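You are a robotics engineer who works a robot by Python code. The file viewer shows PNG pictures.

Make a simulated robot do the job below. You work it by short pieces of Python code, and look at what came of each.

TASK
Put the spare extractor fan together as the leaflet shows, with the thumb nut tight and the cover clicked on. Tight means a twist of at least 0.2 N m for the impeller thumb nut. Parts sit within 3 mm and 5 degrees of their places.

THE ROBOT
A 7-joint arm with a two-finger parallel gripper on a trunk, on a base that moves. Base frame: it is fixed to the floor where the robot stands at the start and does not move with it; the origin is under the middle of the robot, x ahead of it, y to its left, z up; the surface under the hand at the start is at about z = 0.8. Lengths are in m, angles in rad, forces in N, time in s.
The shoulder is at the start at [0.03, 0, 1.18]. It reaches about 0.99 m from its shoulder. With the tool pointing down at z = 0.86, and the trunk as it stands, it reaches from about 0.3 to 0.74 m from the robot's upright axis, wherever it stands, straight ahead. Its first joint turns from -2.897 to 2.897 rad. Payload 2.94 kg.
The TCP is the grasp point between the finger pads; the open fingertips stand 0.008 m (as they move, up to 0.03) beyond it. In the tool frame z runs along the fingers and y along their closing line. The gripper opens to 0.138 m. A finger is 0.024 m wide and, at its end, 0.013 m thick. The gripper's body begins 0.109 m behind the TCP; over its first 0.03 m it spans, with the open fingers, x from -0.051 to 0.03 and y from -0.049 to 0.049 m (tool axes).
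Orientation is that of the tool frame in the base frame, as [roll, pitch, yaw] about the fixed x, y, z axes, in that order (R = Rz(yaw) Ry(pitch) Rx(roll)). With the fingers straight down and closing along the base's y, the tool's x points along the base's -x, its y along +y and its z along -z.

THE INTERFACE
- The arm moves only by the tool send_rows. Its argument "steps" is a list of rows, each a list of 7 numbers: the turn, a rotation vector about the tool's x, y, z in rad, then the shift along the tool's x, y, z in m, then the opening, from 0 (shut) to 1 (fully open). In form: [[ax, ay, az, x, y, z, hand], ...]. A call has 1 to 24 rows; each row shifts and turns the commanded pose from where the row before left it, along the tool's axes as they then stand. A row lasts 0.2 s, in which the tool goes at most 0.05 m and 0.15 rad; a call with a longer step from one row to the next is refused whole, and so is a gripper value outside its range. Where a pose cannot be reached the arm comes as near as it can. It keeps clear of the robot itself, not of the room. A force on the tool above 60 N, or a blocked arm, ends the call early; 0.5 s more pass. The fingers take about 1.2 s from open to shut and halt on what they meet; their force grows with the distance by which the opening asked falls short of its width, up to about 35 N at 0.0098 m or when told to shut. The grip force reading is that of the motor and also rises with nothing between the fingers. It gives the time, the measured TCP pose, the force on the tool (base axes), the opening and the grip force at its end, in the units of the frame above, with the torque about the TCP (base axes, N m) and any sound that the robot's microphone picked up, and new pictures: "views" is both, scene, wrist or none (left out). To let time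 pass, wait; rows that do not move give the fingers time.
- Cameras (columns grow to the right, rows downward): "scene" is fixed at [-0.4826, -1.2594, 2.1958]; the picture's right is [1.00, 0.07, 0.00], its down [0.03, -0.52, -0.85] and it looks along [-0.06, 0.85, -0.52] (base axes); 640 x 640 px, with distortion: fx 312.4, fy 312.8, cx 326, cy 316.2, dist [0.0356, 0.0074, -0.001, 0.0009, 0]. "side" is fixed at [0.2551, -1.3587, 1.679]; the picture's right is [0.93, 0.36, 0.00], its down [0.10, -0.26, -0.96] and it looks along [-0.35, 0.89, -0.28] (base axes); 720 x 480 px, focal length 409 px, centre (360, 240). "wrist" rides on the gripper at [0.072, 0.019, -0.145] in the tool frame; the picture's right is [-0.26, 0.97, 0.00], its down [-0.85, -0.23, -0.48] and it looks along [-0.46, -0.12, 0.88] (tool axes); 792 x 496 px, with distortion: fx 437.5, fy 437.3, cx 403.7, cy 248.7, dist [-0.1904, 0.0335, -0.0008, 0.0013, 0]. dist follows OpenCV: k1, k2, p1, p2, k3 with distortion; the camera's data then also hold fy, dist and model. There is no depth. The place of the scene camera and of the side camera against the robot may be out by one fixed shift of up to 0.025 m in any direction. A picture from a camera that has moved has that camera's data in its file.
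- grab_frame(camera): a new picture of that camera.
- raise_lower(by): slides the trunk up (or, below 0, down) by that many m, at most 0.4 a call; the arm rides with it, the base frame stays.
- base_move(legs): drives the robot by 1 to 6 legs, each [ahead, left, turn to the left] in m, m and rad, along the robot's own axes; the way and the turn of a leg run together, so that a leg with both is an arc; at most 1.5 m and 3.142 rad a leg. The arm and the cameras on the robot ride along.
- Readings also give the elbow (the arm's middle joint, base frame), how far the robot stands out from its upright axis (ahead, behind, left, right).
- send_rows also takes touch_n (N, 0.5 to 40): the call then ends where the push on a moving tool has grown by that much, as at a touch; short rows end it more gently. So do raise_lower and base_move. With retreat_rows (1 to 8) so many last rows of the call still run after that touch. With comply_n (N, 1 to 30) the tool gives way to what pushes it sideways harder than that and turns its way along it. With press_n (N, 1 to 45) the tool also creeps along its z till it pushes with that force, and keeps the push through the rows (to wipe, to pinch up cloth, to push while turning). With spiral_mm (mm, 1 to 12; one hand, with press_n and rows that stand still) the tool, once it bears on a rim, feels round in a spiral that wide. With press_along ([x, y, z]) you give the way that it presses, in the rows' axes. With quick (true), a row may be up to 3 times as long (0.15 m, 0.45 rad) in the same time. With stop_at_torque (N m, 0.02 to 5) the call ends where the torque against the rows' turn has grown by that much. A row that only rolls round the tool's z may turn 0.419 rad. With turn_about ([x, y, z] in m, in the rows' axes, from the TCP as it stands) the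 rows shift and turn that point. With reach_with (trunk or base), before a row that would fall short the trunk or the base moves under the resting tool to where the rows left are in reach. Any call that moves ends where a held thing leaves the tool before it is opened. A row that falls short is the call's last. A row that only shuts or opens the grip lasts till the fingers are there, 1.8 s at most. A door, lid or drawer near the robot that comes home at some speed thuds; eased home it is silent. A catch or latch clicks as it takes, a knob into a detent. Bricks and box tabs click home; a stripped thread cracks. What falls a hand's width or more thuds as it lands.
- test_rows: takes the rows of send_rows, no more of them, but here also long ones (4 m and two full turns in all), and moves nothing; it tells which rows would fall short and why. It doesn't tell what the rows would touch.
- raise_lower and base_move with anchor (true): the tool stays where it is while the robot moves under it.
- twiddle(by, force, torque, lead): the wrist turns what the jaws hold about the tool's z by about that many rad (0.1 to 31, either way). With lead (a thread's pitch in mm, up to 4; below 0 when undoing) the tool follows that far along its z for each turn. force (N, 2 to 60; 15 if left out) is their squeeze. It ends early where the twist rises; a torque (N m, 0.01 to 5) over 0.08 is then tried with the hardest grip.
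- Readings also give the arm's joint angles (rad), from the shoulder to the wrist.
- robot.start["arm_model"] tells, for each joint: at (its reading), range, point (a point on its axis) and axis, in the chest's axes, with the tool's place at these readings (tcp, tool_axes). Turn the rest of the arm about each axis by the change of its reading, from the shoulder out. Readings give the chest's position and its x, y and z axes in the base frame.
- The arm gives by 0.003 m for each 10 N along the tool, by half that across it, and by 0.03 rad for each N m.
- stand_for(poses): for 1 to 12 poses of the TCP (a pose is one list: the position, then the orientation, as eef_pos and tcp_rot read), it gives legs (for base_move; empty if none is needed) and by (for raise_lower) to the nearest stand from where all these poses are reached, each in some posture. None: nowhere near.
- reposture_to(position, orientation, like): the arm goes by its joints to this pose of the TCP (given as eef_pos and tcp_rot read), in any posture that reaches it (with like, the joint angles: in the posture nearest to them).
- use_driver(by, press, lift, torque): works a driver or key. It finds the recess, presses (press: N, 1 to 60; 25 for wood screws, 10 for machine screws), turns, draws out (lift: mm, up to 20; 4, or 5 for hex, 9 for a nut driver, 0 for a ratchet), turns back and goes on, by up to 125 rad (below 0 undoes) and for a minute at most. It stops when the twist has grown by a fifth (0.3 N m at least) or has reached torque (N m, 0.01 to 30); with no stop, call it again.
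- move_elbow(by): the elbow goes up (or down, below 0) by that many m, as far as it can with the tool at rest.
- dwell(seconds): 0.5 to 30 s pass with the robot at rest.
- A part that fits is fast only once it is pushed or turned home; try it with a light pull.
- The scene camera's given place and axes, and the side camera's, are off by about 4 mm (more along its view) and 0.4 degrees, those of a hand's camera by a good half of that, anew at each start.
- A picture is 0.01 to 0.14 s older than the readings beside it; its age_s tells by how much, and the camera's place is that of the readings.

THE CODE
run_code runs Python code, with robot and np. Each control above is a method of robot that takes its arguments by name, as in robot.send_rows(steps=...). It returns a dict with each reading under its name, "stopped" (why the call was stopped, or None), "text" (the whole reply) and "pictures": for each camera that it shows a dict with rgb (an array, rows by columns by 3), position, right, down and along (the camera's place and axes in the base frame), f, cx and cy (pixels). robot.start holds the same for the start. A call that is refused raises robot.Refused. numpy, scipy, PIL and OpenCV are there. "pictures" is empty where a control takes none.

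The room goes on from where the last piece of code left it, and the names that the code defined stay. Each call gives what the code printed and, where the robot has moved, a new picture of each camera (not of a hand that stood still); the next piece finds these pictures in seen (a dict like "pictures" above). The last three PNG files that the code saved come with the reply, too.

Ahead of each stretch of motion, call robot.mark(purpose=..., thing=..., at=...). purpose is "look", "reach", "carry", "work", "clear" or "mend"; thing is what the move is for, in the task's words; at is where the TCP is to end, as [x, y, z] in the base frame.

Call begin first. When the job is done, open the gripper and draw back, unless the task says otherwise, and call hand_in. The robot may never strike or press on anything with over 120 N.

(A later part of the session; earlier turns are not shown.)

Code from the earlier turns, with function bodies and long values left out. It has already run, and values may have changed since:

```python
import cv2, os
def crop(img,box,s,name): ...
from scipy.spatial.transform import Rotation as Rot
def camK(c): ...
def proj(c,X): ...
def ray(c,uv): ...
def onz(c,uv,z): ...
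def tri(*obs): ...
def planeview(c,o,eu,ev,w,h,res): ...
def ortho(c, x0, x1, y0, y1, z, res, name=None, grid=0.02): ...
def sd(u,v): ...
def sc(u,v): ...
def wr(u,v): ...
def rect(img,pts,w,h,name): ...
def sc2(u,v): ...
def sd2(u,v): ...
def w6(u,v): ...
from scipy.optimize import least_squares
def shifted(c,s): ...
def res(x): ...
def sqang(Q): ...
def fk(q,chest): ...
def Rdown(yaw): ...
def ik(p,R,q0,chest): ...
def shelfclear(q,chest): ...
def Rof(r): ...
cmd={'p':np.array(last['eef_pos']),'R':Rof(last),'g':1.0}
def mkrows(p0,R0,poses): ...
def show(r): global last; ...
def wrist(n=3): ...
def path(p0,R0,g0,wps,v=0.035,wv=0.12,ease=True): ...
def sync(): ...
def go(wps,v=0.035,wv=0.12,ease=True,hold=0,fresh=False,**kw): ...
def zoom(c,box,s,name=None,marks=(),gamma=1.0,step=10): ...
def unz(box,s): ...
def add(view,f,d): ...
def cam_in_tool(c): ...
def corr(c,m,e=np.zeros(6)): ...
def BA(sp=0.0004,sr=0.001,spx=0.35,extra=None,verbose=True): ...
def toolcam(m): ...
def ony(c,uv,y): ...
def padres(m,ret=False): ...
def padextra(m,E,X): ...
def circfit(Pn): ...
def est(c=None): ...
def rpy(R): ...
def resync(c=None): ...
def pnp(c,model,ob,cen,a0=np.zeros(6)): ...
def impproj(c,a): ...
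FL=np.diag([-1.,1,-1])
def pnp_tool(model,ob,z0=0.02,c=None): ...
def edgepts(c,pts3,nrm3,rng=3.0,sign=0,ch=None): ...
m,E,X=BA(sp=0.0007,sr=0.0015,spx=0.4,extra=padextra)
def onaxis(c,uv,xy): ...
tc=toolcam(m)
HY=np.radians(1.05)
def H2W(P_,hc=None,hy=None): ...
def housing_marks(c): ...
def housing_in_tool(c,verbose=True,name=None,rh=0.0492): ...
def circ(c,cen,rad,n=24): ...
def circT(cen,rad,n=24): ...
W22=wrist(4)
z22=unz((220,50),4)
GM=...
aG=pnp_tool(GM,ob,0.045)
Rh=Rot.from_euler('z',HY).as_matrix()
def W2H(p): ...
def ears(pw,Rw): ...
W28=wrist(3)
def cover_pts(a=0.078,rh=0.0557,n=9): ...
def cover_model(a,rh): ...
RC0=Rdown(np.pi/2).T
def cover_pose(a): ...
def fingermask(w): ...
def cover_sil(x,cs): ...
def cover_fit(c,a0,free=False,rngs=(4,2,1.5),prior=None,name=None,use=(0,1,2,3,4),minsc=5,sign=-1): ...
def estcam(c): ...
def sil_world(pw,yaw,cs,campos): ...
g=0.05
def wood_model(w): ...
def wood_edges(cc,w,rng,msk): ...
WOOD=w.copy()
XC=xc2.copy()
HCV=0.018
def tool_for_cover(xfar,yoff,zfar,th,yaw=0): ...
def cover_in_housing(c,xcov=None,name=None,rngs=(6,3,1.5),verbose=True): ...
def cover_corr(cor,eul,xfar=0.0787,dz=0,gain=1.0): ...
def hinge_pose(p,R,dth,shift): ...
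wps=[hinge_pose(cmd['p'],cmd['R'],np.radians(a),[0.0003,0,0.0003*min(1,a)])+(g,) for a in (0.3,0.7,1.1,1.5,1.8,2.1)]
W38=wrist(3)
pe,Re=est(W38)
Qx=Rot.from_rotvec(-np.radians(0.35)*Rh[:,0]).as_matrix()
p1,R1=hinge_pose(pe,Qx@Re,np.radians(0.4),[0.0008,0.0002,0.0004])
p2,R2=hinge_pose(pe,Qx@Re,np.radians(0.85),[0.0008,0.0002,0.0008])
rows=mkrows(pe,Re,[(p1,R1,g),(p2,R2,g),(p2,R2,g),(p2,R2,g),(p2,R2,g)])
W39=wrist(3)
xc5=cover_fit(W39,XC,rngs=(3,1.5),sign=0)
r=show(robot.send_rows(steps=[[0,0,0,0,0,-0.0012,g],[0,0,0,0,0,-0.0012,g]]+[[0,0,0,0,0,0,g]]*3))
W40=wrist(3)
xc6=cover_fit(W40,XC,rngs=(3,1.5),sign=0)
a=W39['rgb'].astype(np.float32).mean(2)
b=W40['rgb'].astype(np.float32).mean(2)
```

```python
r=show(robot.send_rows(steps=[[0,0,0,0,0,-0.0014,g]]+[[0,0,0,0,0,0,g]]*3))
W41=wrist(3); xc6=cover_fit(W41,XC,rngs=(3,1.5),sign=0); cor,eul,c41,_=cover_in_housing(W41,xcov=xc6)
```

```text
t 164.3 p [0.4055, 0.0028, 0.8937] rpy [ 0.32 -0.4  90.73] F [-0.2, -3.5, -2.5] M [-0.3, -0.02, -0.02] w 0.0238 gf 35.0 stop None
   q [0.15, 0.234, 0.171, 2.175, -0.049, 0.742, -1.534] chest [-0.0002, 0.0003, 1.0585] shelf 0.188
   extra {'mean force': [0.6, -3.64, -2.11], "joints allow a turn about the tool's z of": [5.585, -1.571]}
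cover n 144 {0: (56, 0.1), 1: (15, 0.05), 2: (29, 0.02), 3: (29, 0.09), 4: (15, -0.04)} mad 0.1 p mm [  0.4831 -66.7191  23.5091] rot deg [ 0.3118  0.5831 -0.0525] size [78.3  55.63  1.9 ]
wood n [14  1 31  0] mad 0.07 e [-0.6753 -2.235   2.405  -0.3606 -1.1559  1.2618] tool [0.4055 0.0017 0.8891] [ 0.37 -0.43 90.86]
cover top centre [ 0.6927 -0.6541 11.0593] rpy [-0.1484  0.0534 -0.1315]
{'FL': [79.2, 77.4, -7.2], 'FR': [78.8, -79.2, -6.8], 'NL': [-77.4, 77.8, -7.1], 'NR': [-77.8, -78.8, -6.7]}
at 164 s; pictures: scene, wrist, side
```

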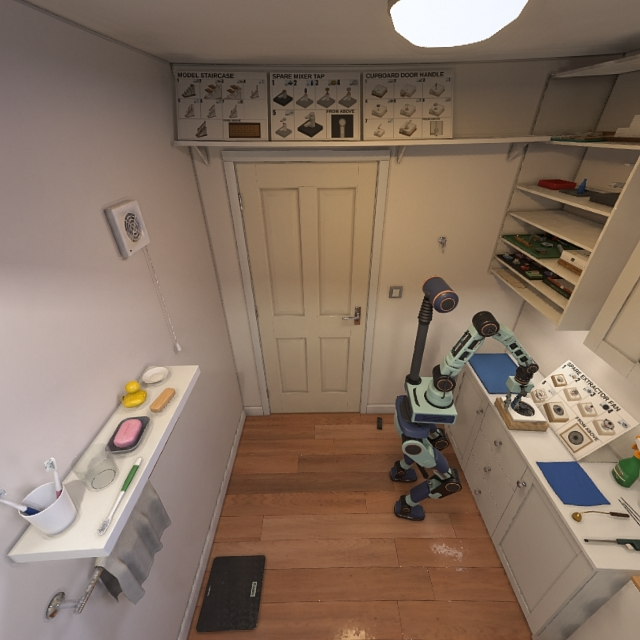

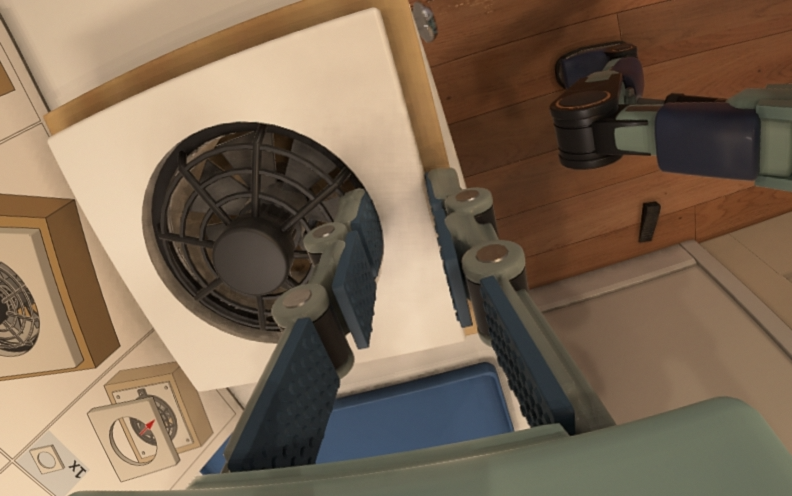

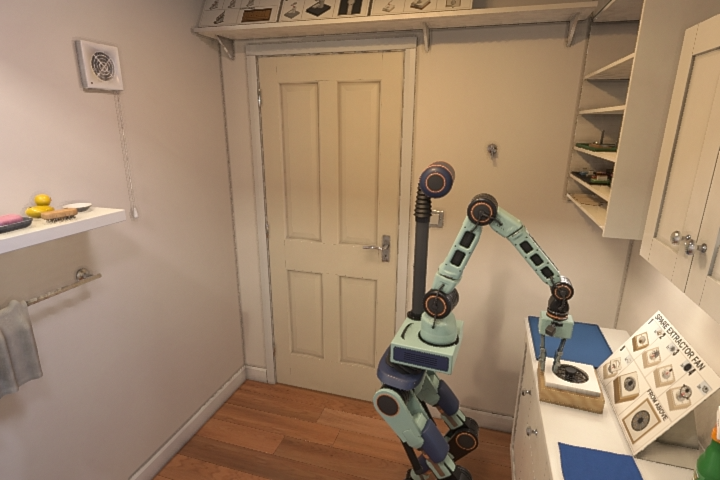

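```python
robot.mark(purpose='clear',thing='cover',at=[0.37,0.003,1.0])
r=show(robot.send_rows(steps=[[0,0,0,0,0,0,0.215]])); cmd['g']=0.215
resync(wrist(1)); p0=cmd['p'].copy(); RF=Rdown(HY+np.pi/2)
r=go([([p0[0],p0[1],0.922],cmd['R'],0.23),([0.398,0.003,0.955],RF,0.55),([0.375,0.003,1.0],RF,1.0)],v=0.018,hold=1,views='none')
W42=wrist(4)
zoom(W42,(100,40,500,380),3.5,'a.png',step=20);
zoom(robot.grab_frame(camera='side')['pictures']['side'],(500,270,720,480),5,'b.png',step=20);
zoom(robot.grab_frame(camera='scene')['pictures']['scene'],(450,330,640,520),5,'c.png',step=20);
```

```text
t 165.1 p [0.4051, 0.0033, 0.8953] rpy [ 0.49 -0.34 90.73] F [-1.9, -2.4, -0.1] M [-0.02, 0.04, 0.01] w 0.0292 gf 0.0 stop None
   q [0.148, 0.232, 0.171, 2.173, -0.051, 0.747, -1.531] chest [-0.0004, 0.0004, 1.0585] shelf 0.187
   extra {'mean force': [-0.67, -2.63, -1.13], "joints allow a turn about the tool's z of": [5.585, -1.571]}
est [0.4042 0.0039 0.8948] [ 0.43 -0.35 90.72]
t 167.1 p [0.3755, 0.002, 1.0006] rpy [-0.32 -0.17 91.36] F [-0.3, -0.2, 0.2] M [0.0, 0.0, -0.03] w 0.1378 gf 0.1 stop None
   q [0.171, -0.026, 0.171, 2.129, 0.01, 1.031, -1.599] chest [-0.0003, 0.0005, 1.0585] shelf 0.155
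   extra {"joints allow a turn about the tool's z of": [4.538, -1.396], 'heard': 'pop'}
   err mm [ 0.5 -1.   0.6]
at 167 s; pictures: scene, wrist, side, a.png, b.png, c.png
```

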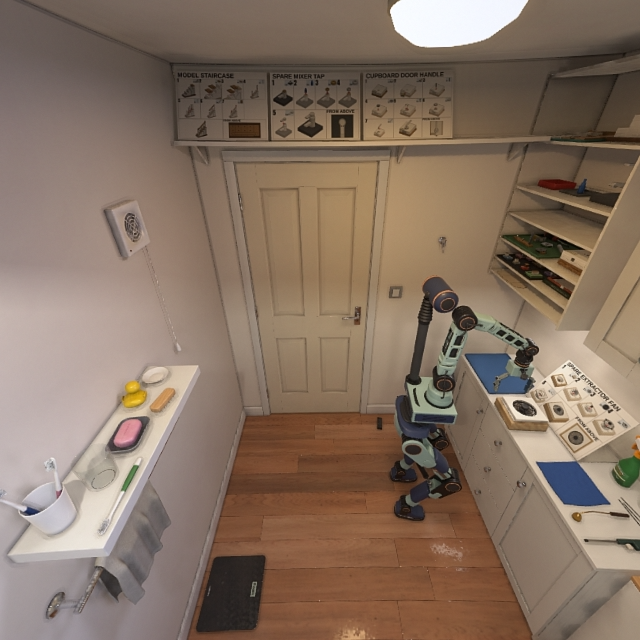

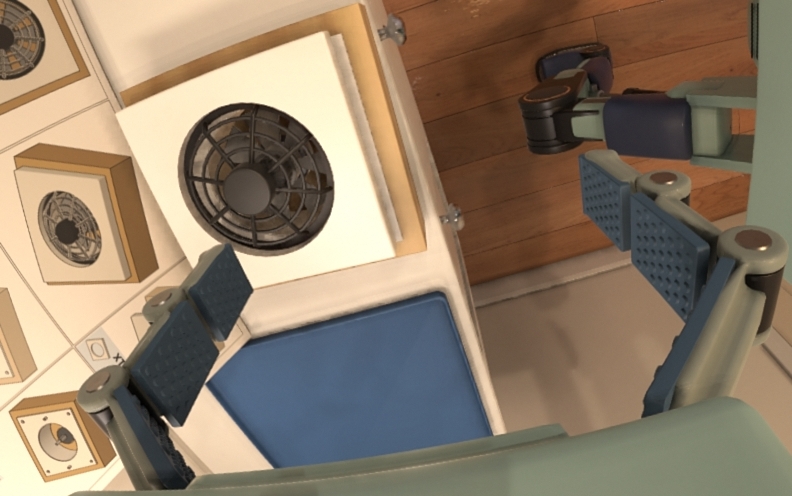

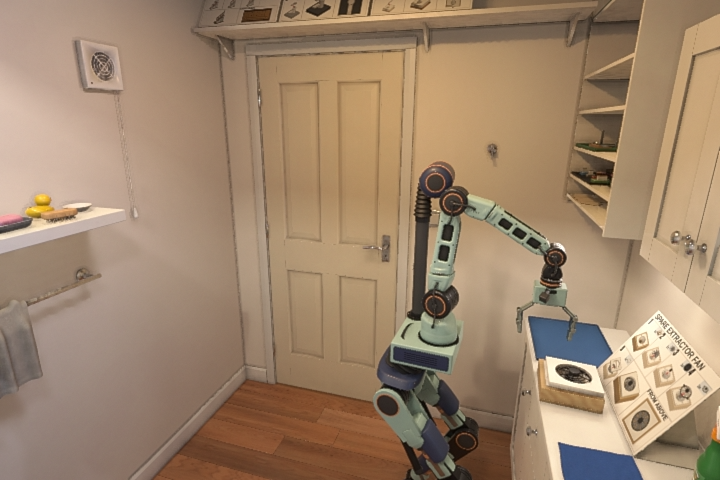

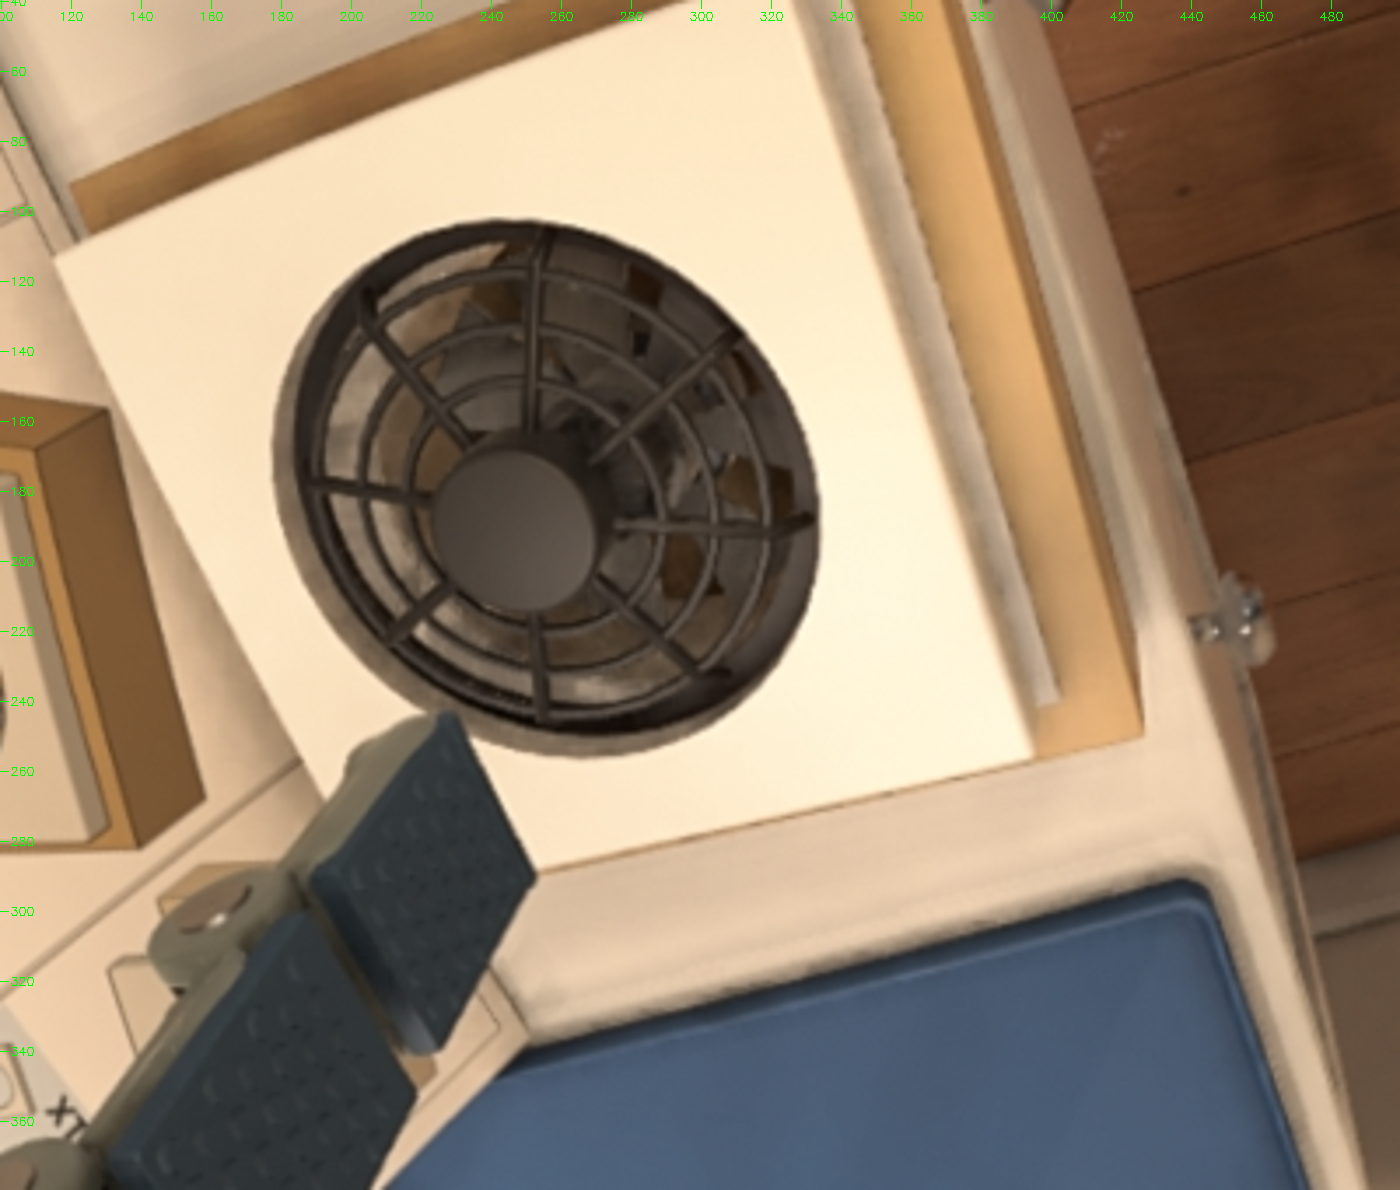

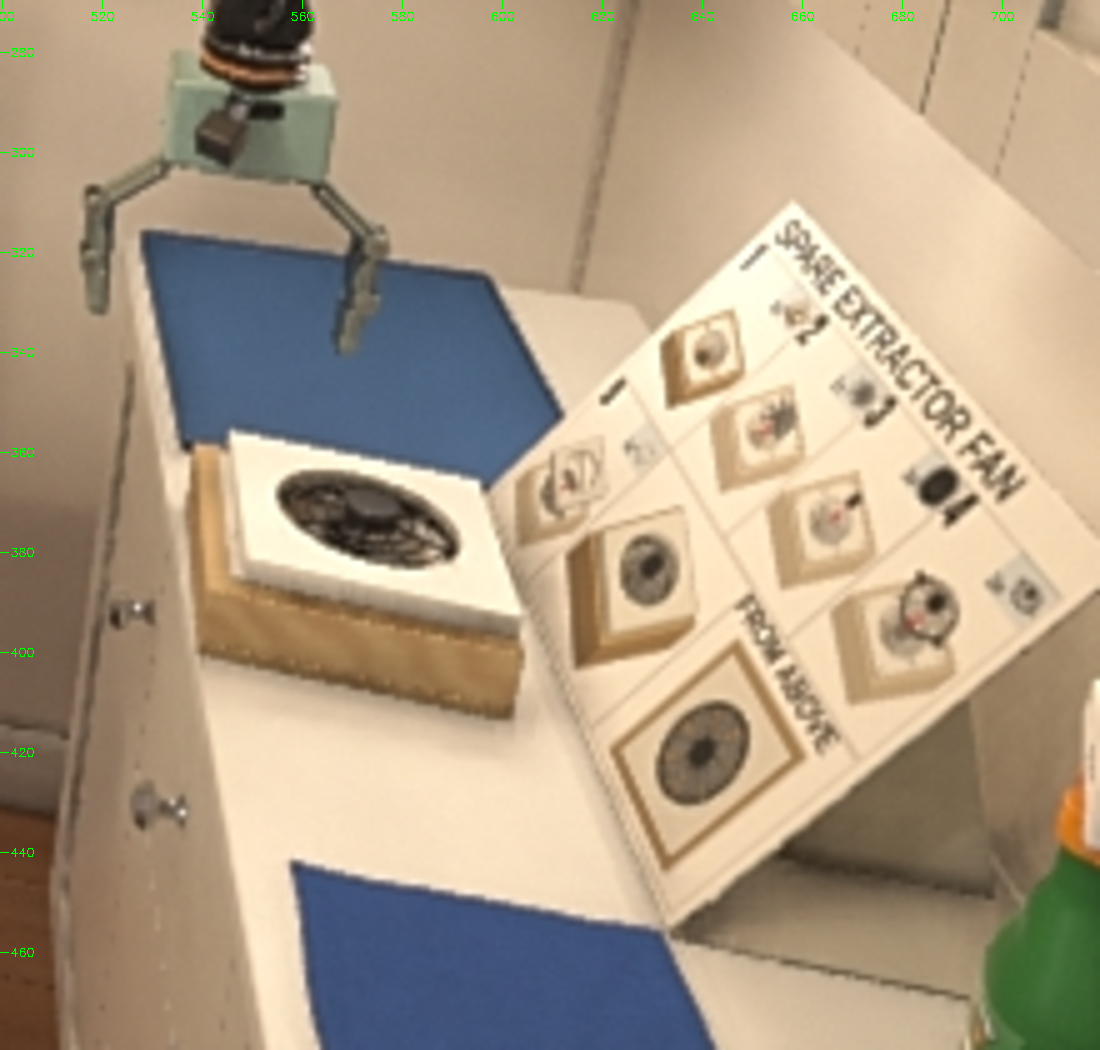

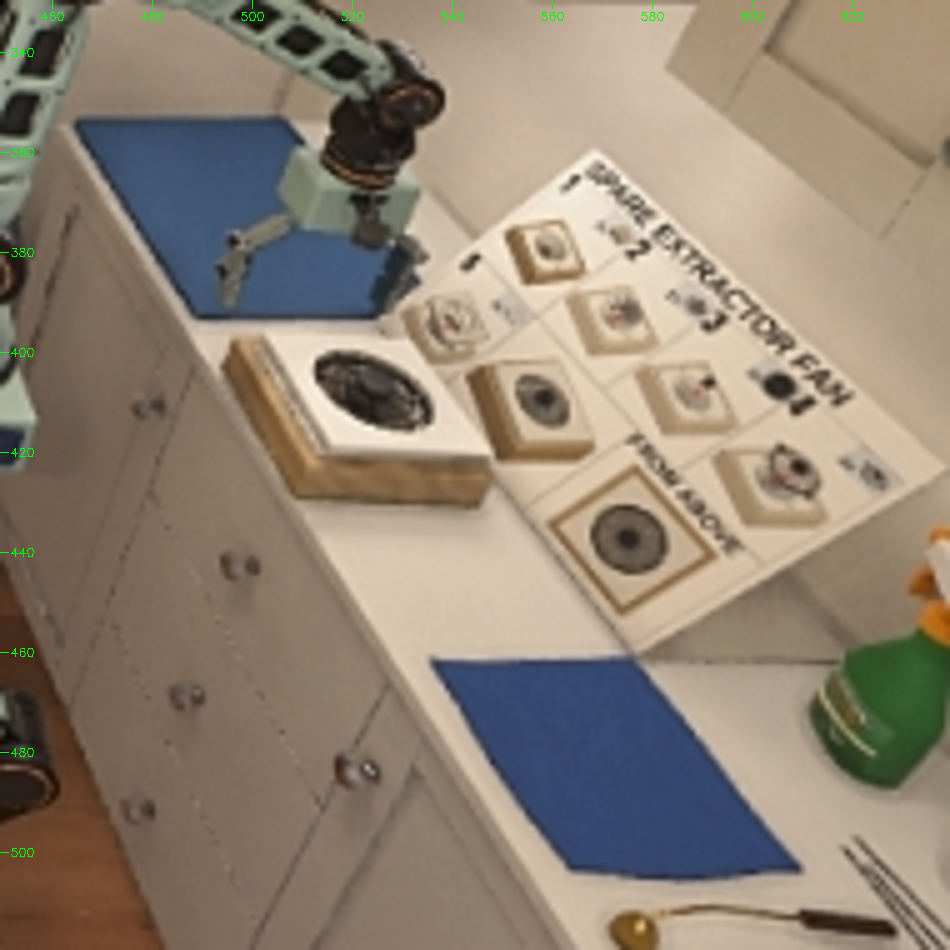

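```python
def housing_cam(c,rngs=(6,3,1.5),exclude=None):
    base=estcam(c); base['position']=base['position']+[0,-0.0007,-0.0012]
    msk=cv2.dilate(fingermask(c['w']),np.ones((13,13),np.uint8))
    if exclude is not None: cv2.fillPoly(msk,[np.array(exclude,np.int32)],1)
    e=np.zeros(6)
    for rng in rngs:
        cc=corr(base,np.zeros(6),e); ok,uv,nn,k=wood_edges(cc,WOOD,rng,msk); Pw=wood_model(WOOD)[0]
        ok&=np.isin(k,(0,2))
        def f(e_): return np.r_[((proj(corr(base,np.zeros(6),e_),Pw[ok])-uv[ok])*nn[ok]).sum(1)/0.5,e_[:3]/0.0006,e_[3:]/0.0012]
        s_=least_squares(f,e,loss='soft_l1',x_scale=0.001); e=s_.x
    print('wood',np.bincount(k[ok],minlength=4),'e',e*1000)
    return corr(base,np.zeros(6),e)
def toolpose(cc):
    K,d,Rw_,pw_=camK(cc); K,d,Rt_,pt_=camK(toolcam(m)); Rw=Rw_.T@Rt_; return pw_-Rw@pt_,Rw
def report_cover(cc,x):
    pw,Rw=toolpose(cc); p,R=cover_pose(x); pc=pw+Rw@p; Rc=Rw@R
    print('cover top centre',W2H(pc)*1000,'rpy',Rot.from_matrix(Rh.T@Rc).as_euler('xyz',degrees=True))
    print({n:np.round(W2H(pc+Rc@np.array([sx*0.0783,sy*0.0783,-HCV]))*1000,1).tolist() for n,sx,sy in (('FL',1,1),('FR',1,-1),('NL',-1,1),('NR',-1,-1))})
    return pc,Rc
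def cover_guess(cc,ph,rpyd=(0,0,0)):
    pw,Rw=toolpose(cc); Rc=Rh@Rot.from_euler('xyz',rpyd,degrees=True).as_matrix()
    return np.r_[Rw.T@(H2W(ph)-pw),Rot.from_matrix(Rw.T@Rc@RC0.T).as_rotvec()]
c42=housing_cam(W42)
x42=cover_fit(W42,cover_guess(c42,[0.006,0,0.017],(0,1.5,0)),rngs=(7,4,2,1.5),use=(0,1,2,3),name='b.png')
pc,Rc=report_cover(c42,x42)
def guard_marks(cc):
    pts=[[0,0,0.0277]]+[[0.0167*np.cos(a),0.0167*np.sin(a),0.0265] for a in np.arange(0,6.28,0.4)]
    for a in np.radians(22.5+45*np.arange(8)):
        pts+=[[r_*np.cos(a),r_*np.sin(a),z_] for r_,z_ in ((0.0468,0.0133),(0.032,0.0155),(0.0527,0.005))]
    return list(proj(cc,H2W(pts)))
zoom(W42,(160,85,350,275),6,'a.png',gamma=0.7,marks=guard_marks(c42),step=20);
zoom(W39,(130,110,400,350),5,'c.png',gamma=0.7,marks=guard_marks(housing_cam(W39)),step=20);
```

```text
wood [ 0  0 40  0] e [-0.0239 -0.0762 -0.0486 -0.1077 -0.0341  0.1066]
cover n 142 {0: (74, 0.0), 1: (22, 0.01), 2: (29, -0.01), 3: (17, 0.02)} mad 0.1 p mm [   1.4266 -104.498   129.3218] rot deg [-1.8929  0.5216 -0.2201] size [78.3  55.63  1.9 ]
cover top centre [ 9.7187 -0.2073 16.5017] rpy [-0.3374  1.5271  0.4341]
{'FL': [86.9, 78.6, -4.0], 'FR': [88.1, -78.0, -3.1], 'NL': [-69.6, 77.4, 0.1], 'NR': [-68.4, -79.2, 1.1]}
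wood [11  0 31  0] e [-0.6613 -0.2989 -0.1995 -0.2551  0.3343  0.0988]
at 167 s; pictures: b.png, a.png, c.png
```

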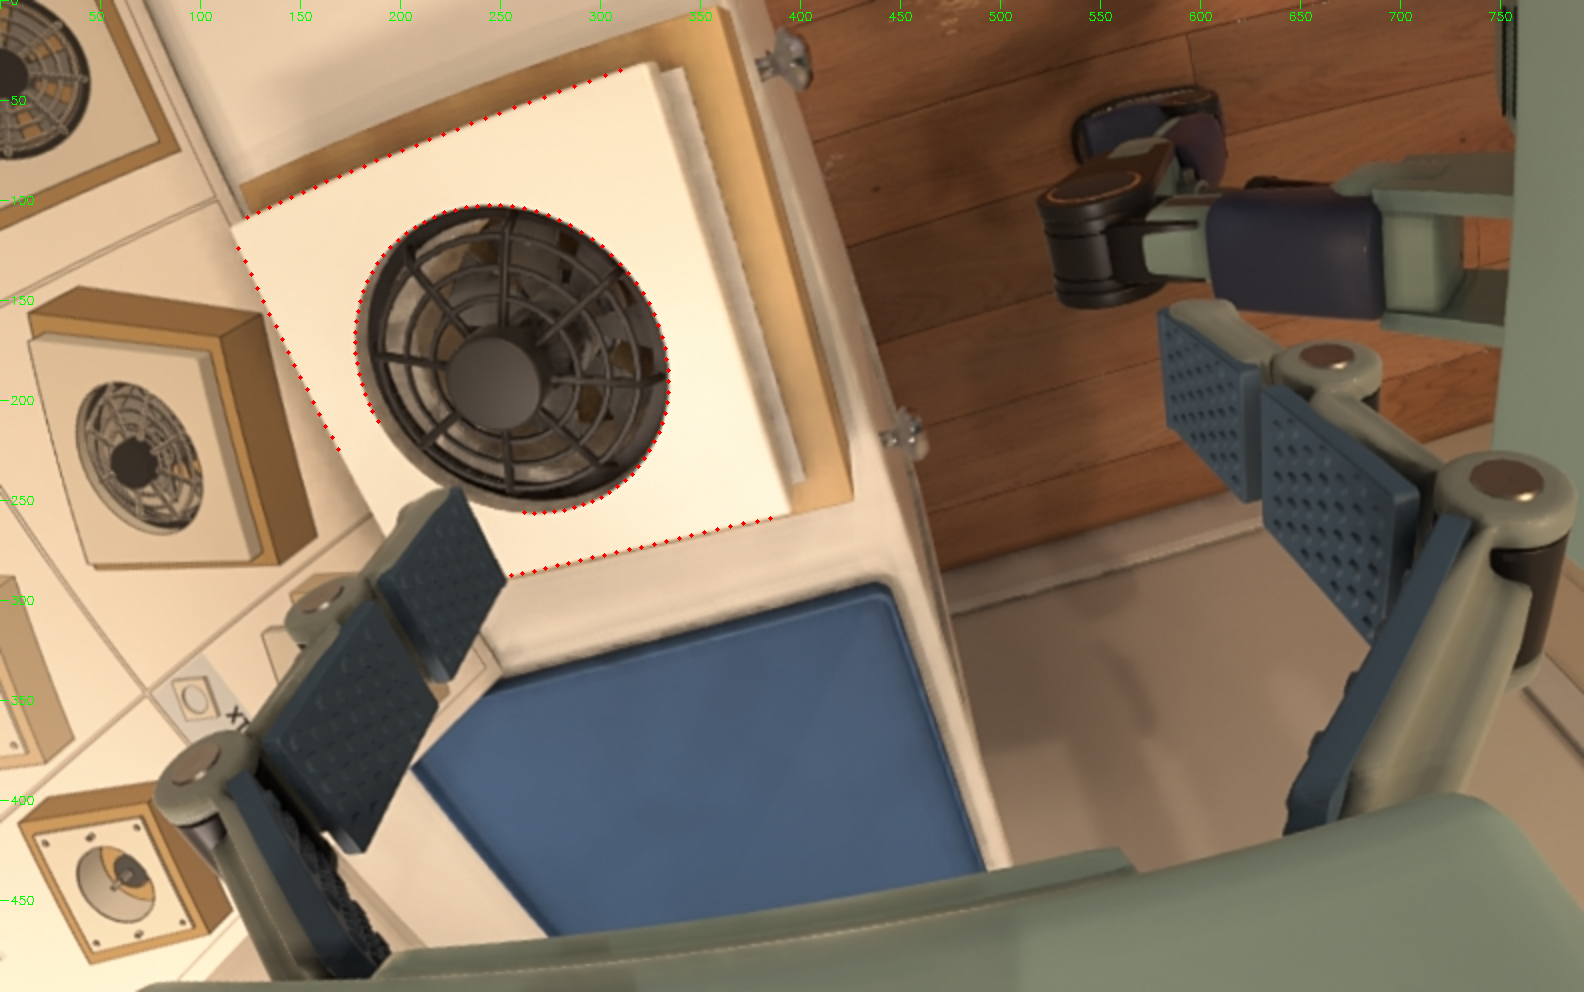

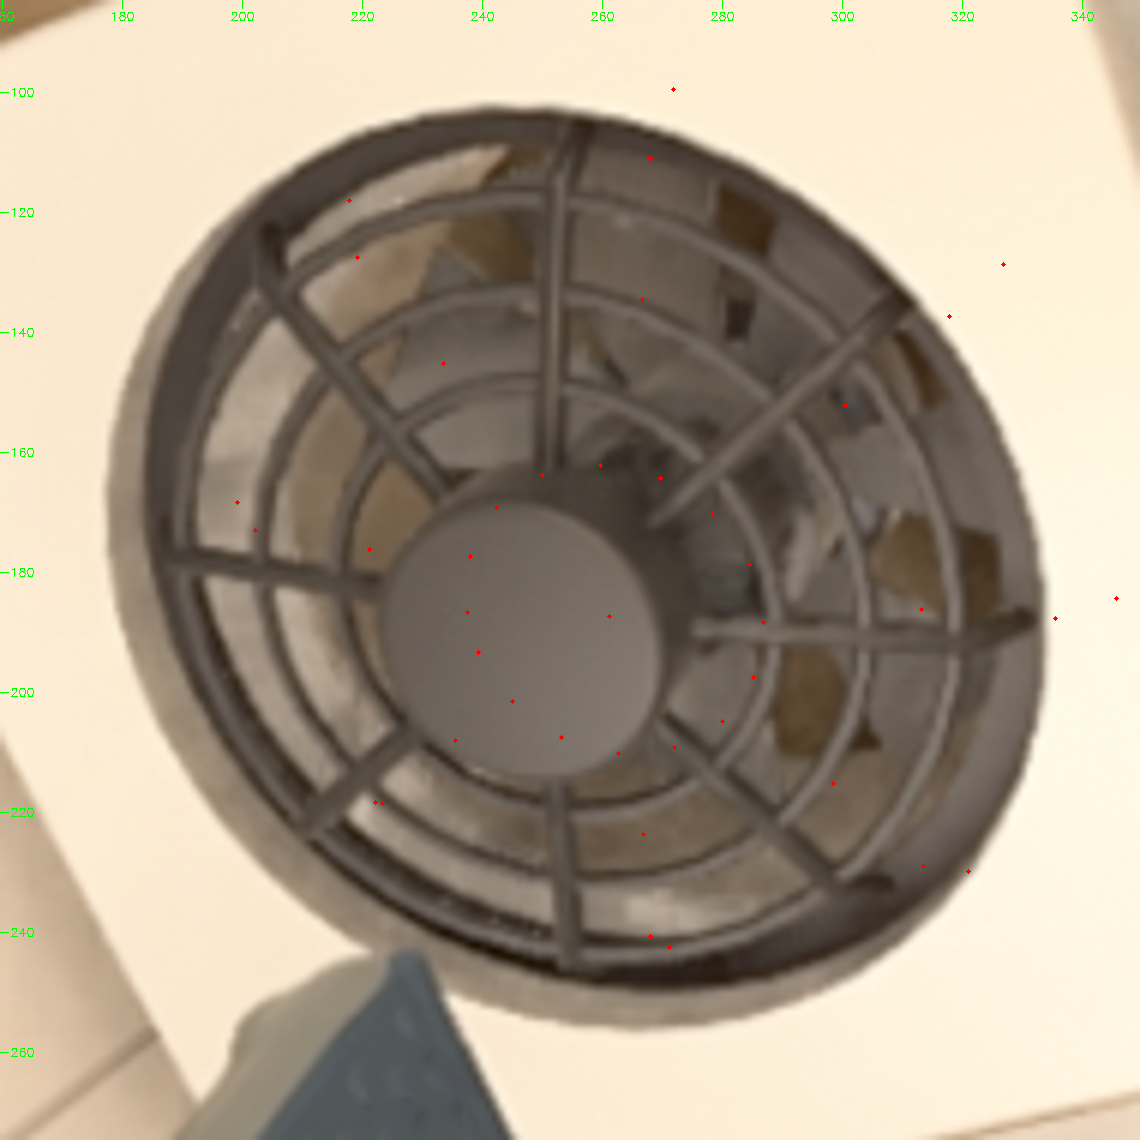

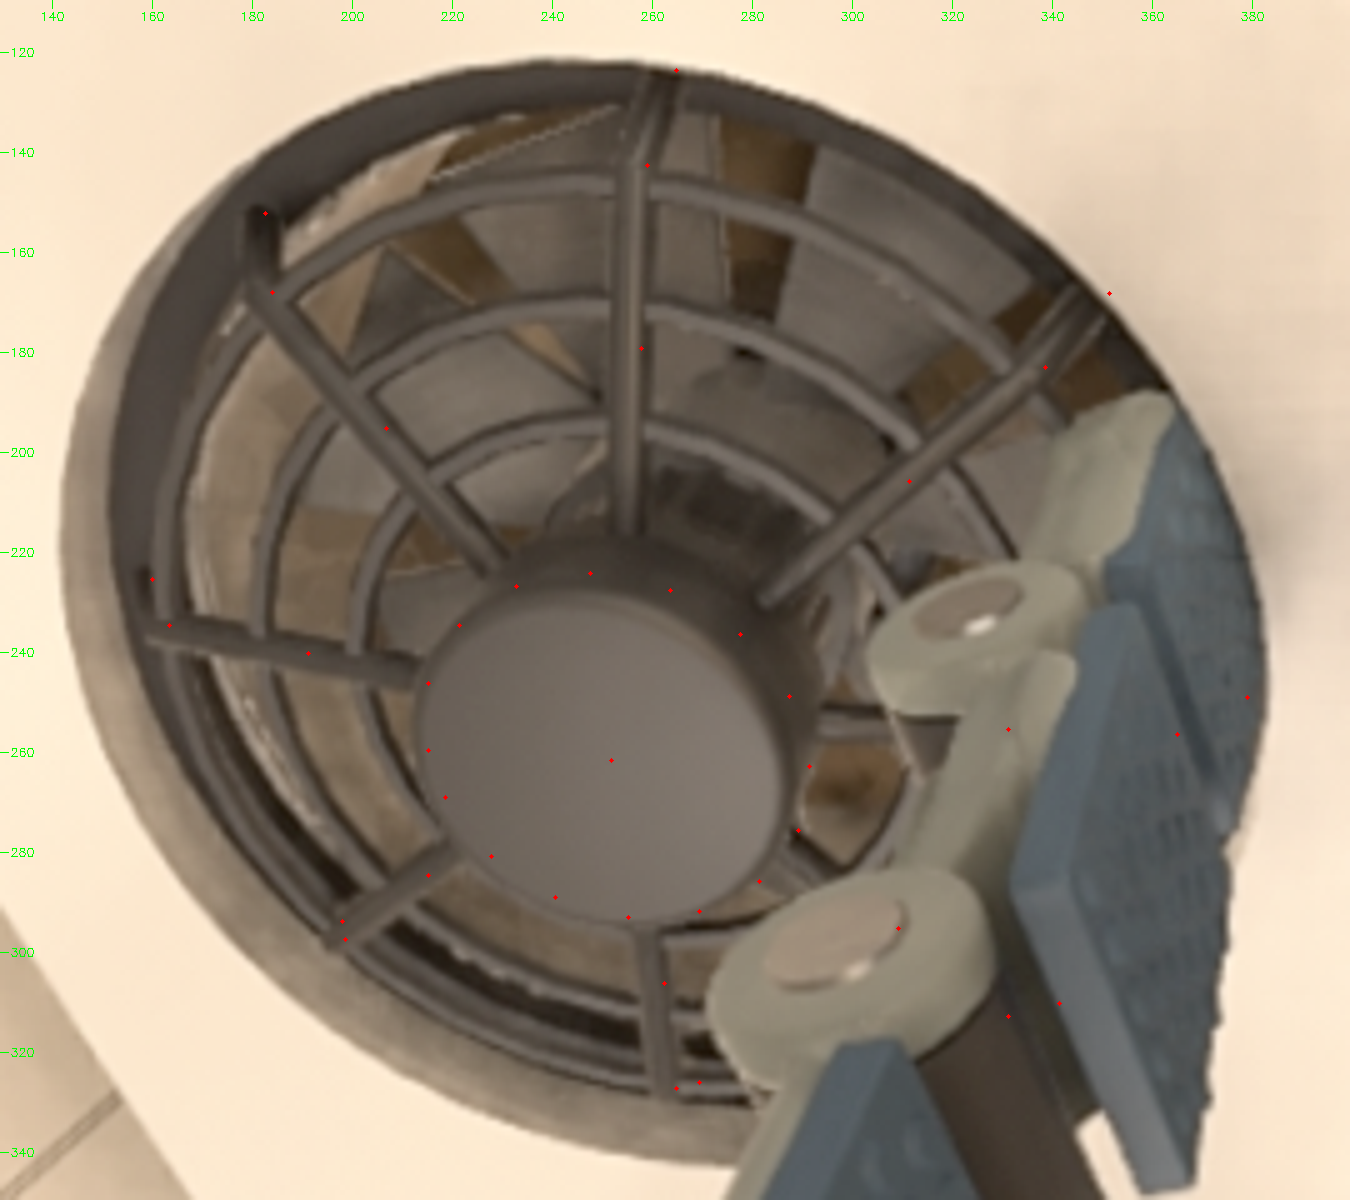

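```python
# guard wire model from the in-hand view W24 (pose known from the ears)
pG=aG[:3]; RG_=Rot.from_rotvec(aG[3:]).as_matrix()@FL
u42=unz((160,85),6); u39=unz((130,110),5)
# crossings of spokes with rings in W22 (guard on the tray), spoke angles in the guard frame
cr22={(202.5,0):z22(776,148),(202.5,1):z22(766,236),(202.5,2):z22(755,324),(247.5,0):z22(497,222),(247.5,1):z22(548,294),(247.5,2):z22(602,362)}
zoom(W22,(280,50,530,280),6,'a.png',gamma=0.6,step=20);
zoom(W42,(170,95,340,260),8,'b.png',gamma=0.6,step=20);
```

```text
at 167 s; pictures: a.png, b.png
```

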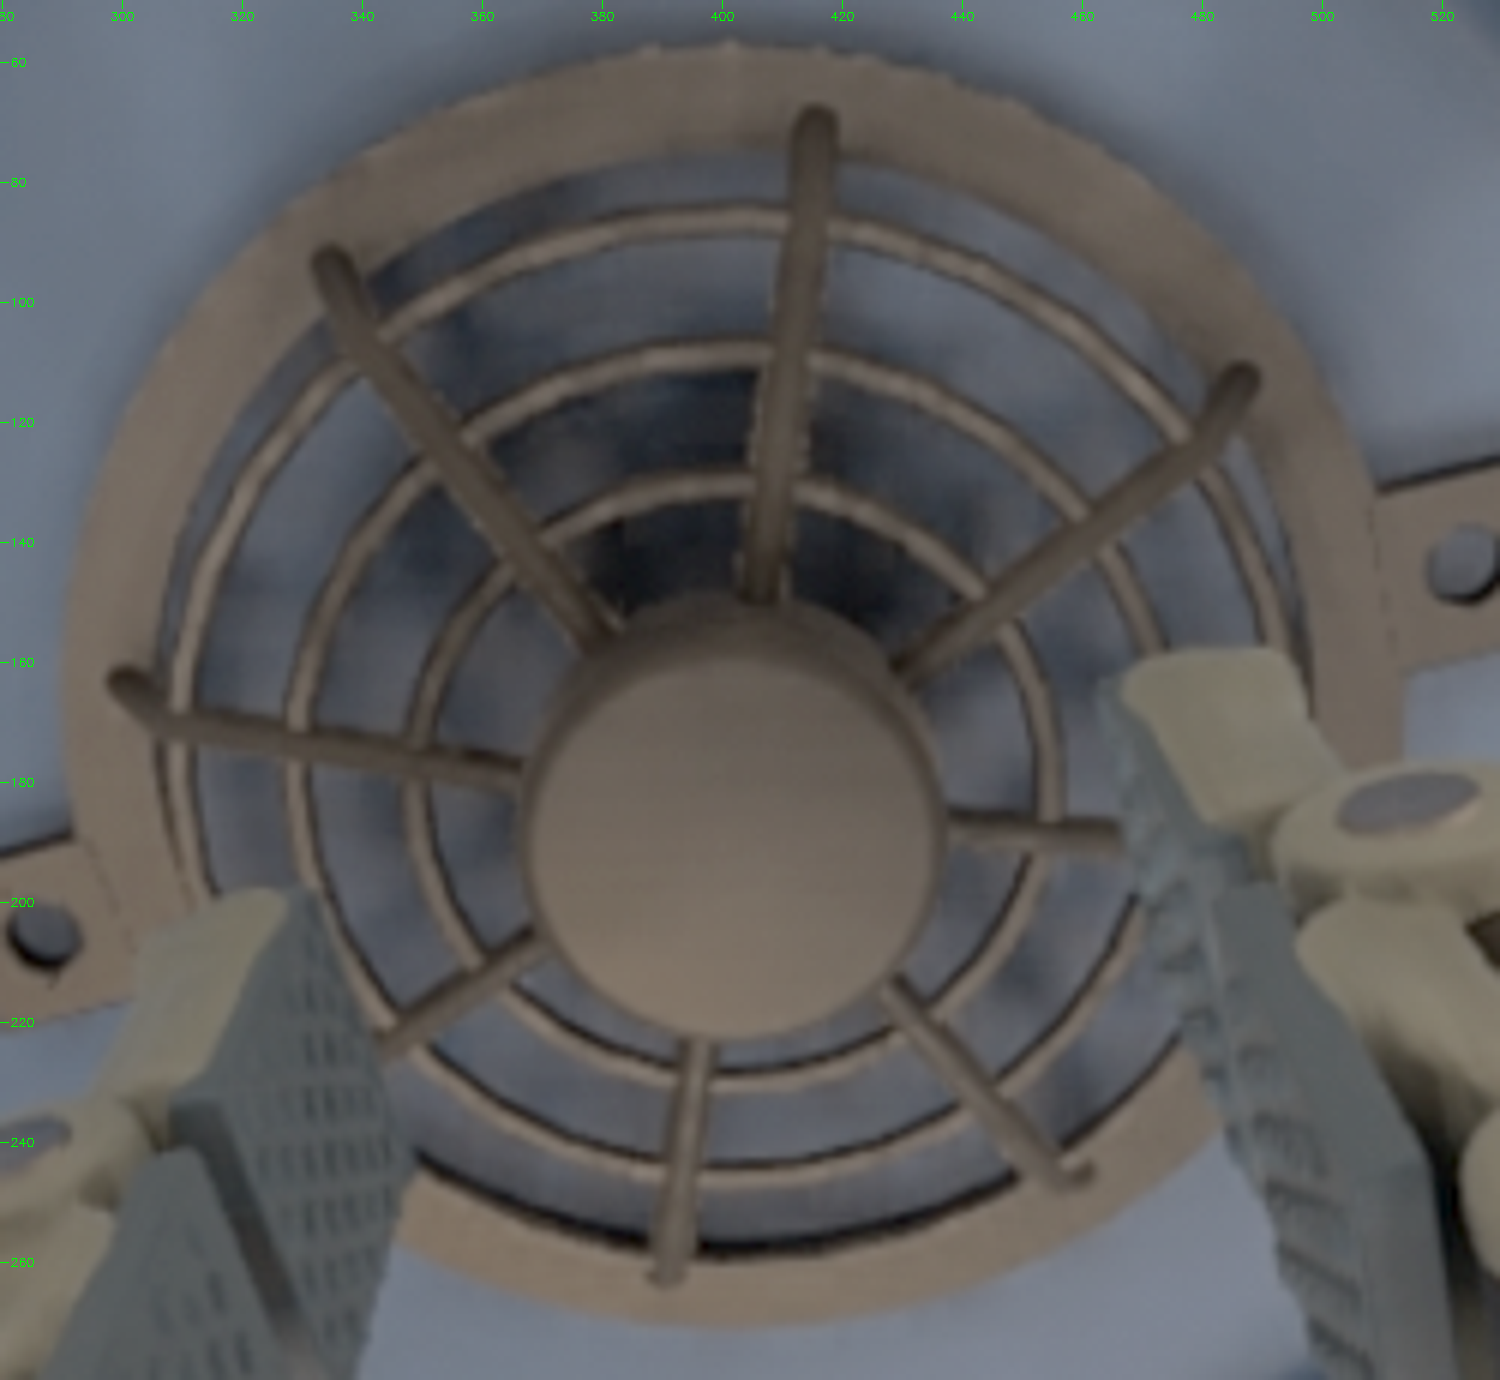

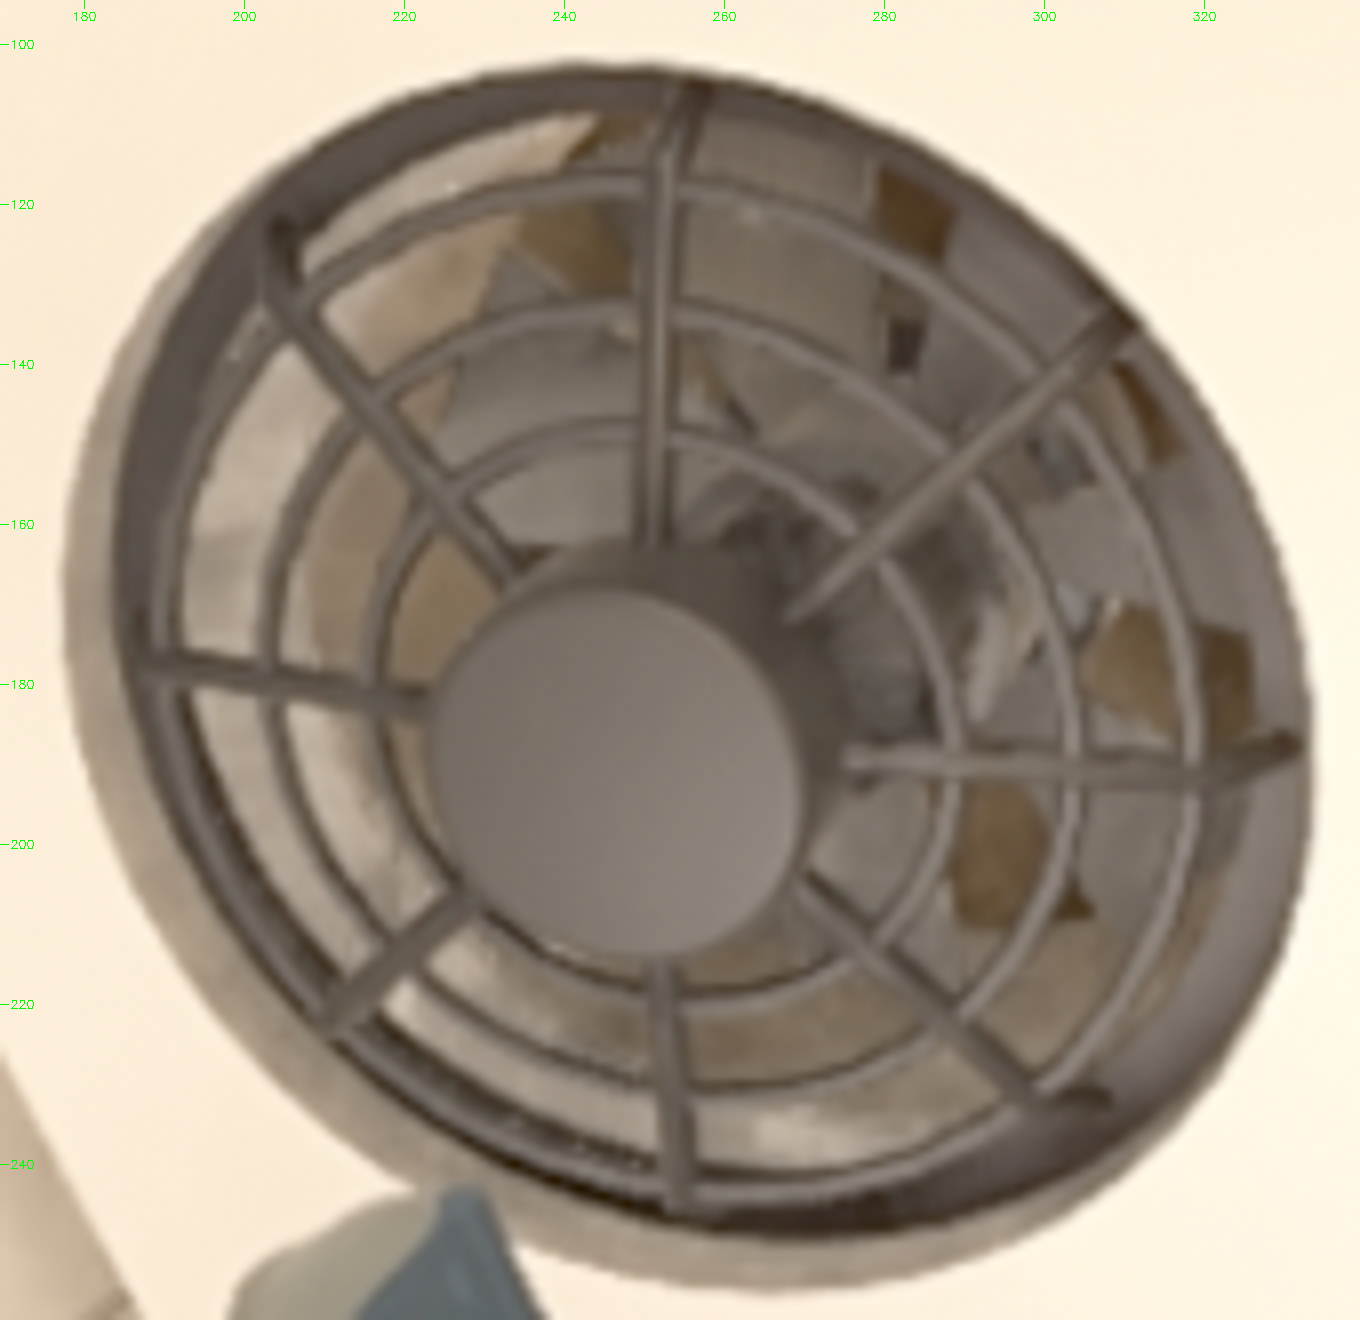

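```python
def crs(f,d): return {(a,i):f(*uv) for a,l in d.items() for i,uv in enumerate(l) if uv}
o22=crs(unz((280,50),6),{157.5:[(803,222),(788,356),(773,488)],112.5:[(1197,455),(1097,530),(997,604)],67.5:[None,None,(1050,832)],22.5:[(1048,1168),(977,1093),(912,1018)],337.5:[None,(684,1173),(693,1078)],292.5:[None,(405,1030),(492,968)],247.5:[(181,722),(298,741),(417,760)],202.5:[(371,345),(451,445),(528,548)]})
o42=crs(unz((170,95),8),{247.5:[(661,188),(657,312),(654,434)],202.5:[(1052,385),(960,468),(868,548)],157.5:[(1191,776),(1073,768),(954,762)],112.5:[(1032,1097),(946,1018),(865,948)],67.5:[(680,1185),(672,1097),(665,1003)],22.5:[(342,1020),(402,965),(465,908)],337.5:[(166,664),(269,681),(375,698)],292.5:[(290,308),(365,402),(442,500)]})
o39=crs(u39,{247.5:[(632,186),(628,307),(626,423)],202.5:[(1018,380),(928,457),(838,533)],292.5:[(268,298),(345,392),(422,483)],337.5:[(165,633),(262,651),(361,667)],67.5:[(665,1088),(657,1015),(650,938)]})
ob={'ear1':z22(270,624),'ear2':z22(1218,377),'earcb':z22(198,586),'earc':z22(243,688),'earc2':z22(1265,304),'earc2b':z22(1284,421),'gcap':z22(728,563)}
a22=pnp_tool(GM,ob,0.07)
def wire(k,pr): return np.array([pr[k[1]]*np.cos(np.radians(k[0]+pr[6])),pr[k[1]]*np.sin(np.radians(k[0]+pr[6])),pr[3+k[1]]])
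R22=Rot.from_rotvec(a22[3:]).as_matrix()@FL
s_=least_squares(lambda pr:np.concatenate([proj(tc,a22[:3]+R22@wire(k,pr))-uv for k,uv in o22.items()]),np.array([.045,.035,.025,.009,.01,.011,0]),x_scale=[.001]*6+[1])
PR=s_.x; print(PR*[1e3,1e3,1e3,1e3,1e3,1e3,1],np.std(s_.fun))
def guard_in_housing(cc,o,cap=None,prior=None):
    def f(a):
        R=Rot.from_euler('xyz',a[3:]).as_matrix()
        r=[(proj(cc,H2W(a[:3]+R@wire(k,PR)))-uv)/0.4 for k,uv in o.items()]
        if cap is not None: r.append((proj(cc,H2W(a[:3]+R@GM['gcap']))-cap)/0.6)
        if prior: r.append(prior(a))
        return np.concatenate(r)
    s=least_squares(f,np.array([0,0,0.0045,0,0,0.]),x_scale=0.001); sd_=np.sqrt(np.diag(np.linalg.inv(s.jac.T@s.jac)))
    print('guard mm',s.x[:3]*1000,'deg',np.degrees(s.x[3:]),'sd',sd_[:3]*1000,np.degrees(sd_[3:]),'rms',np.std(s.fun)*0.4); return s.x
c39h=housing_cam(W39)
g39=guard_in_housing(c39h,o39,u39(600,762))
g42=guard_in_housing(c42,o42,unz((170,95),8)(614,773))
report_cover(c39h,xc5);
```

```text
in tool mm [ 0.1652 -0.5692 69.9765] rot deg [-0.1541 -0.4303 -0.1621] res 0.53
[45.5766 35.6254 25.7836  8.9656 10.0364 11.3296 -0.0791] 0.6023466569172999
wood [11  0 31  0] e [-0.6613 -0.2989 -0.1995 -0.2551  0.3343  0.0988]
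guard mm [ 0.7195 -0.2809  5.7326] deg [0.5568 0.4292 0.216 ] sd [0.2105 0.1364 0.3398] [0.2196 0.2793 0.0928] rms 0.5087139998584262
guard mm [10.3761 -0.1333  5.7418] deg [0.1042 0.411  0.3295] sd [0.2898 0.1697 0.5597] [0.329  0.329  0.1179] rms 0.36322115655626924
cover top centre [ 1.0892 -0.2744 14.3681] rpy [-0.1869 -0.0362 -0.1154]
{'FL': [79.6, 77.8, -3.8], 'FR': [79.2, -78.8, -3.3], 'NL': [-77.0, 78.1, -3.9], 'NR': [-77.4, -78.5, -3.4]}
at 167 s; pictures: none, as the robot has not moved
```

```python
kn=H2W([0.0097,0.00015,0]); RK=Rdown(HY+np.pi/2+np.radians(0.1))
robot.mark(purpose='mend',thing='guard',at=[float(kn[0]),float(kn[1]),0.9035])
r=go([([0.44,0.003,0.955],RK,0.62),([kn[0]-0.004,kn[1]+0.0007,0.938],RK,0.42),([kn[0],kn[1]+0.0007,0.924],RK,0.40)],v=0.022,hold=1,views='none')
W43=wrist(4); print(est(W43)[0],rpy(est(W43)[1]))
def housing_cam(c,rngs=(6,3,1.5),sides=(0,1,2,3),covpose=None,name=None):
    base=estcam(c); base['position']=base['position']+[0,-0.0007,-0.0012]
    msk=cv2.dilate(fingermask(c['w']),np.ones((13,13),np.uint8))
    if covpose is not None:
        t=np.linspace(-1,1,12)*0.0795
        out=np.array([[a,-0.0795,0] for a in t]+[[0.0795,a,0] for a in t]+[[-a,0.0795,0] for a in t]+[[-0.0795,-a,0] for a in t])
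        cv2.fillPoly(msk,[proj(base,H2W(out+covpose)).round().astype(np.int32)],1)
    e=np.zeros(6)
    for rng in rngs:
        cc=corr(base,np.zeros(6),e); ok,uv,nn,k=wood_edges(cc,WOOD,rng,msk); Pw=wood_model(WOOD)[0]
        ok&=np.isin(k,sides)
        def f(e_): return np.r_[((proj(corr(base,np.zeros(6),e_),Pw[ok])-uv[ok])*nn[ok]).sum(1)/0.5,e_[:3]/0.0006,e_[3:]/0.0012]
        s_=least_squares(f,e,loss='soft_l1',x_scale=0.001); e=s_.x
    cc=corr(base,np.zeros(6),e); pw,Rw=toolpose(cc)
    print('wood',np.bincount(k[ok],minlength=4),'mad',np.round(np.median(np.abs(s_.fun[:-6]))*0.5,2),'e',e*1000,'tool',pw,rpy(Rw))
    if name: zoom(c,(0,0,792,496),2,name,step=50,marks=list(uv[ok]))
    return cc
housing_cam(W28); housing_in_tool(W28);
c43=housing_cam(W43,covpose=np.array([0.009,0,0.0165]),name='b.png')
wk=[(a,i) for a in 22.5+45*np.arange(8) for i in range(3)]
zoom(W43,(280,50,530,300),5,'a.png',gamma=0.6,step=20,marks=[proj(c43,H2W(np.array([0.0097,0.00015,0.0048])+wire(k,PR))) for k in wk]+[proj(c43,H2W([0.0097,0.00015,0.0277]))]);
```

```text
t 169.5 p [0.4822, 0.0048, 0.9246] rpy [-0.03  0.17 91.25] F [0.2, 1.1, 0.4] M [0.0, 0.0, 0.03] w 0.0555 gf 0.1 stop None
   q [0.129, 0.353, 0.169, 1.89, -0.079, 0.904, -1.515] chest [-0.0003, 0.0005, 1.0585] shelf 0.126
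   extra {"joints allow a turn about the tool's z of": [5.411, -2.269]}
   err mm [1.1 0.8 0.6]
[0.4813 0.0053 0.9247] [-0.05  0.14 91.24]
wood [16 14 26 35] mad 0.2 e [-0.1129  0.2872  0.0807 -1.0514  0.2023  3.9151] tool [0.4714 0.0033 0.9031] [-0.27 -0.13  0.98]
n 95 rms px 0.11 e [-1.0028 -1.4989  1.2289  2.969  -0.9752  1.3157] tool [0.4714 0.0031 0.9035] [-0.17 -0.37  0.83]
wood [31  1 14  0] mad 0.1 e [-0.2748 -1.1586 -0.0587  0.0589 -0.5061  2.5325] tool [0.4812 0.0035 0.923 ] [-0.09  0.15 91.39]
at 170 s; pictures: scene, wrist, side, b.png, a.png
```

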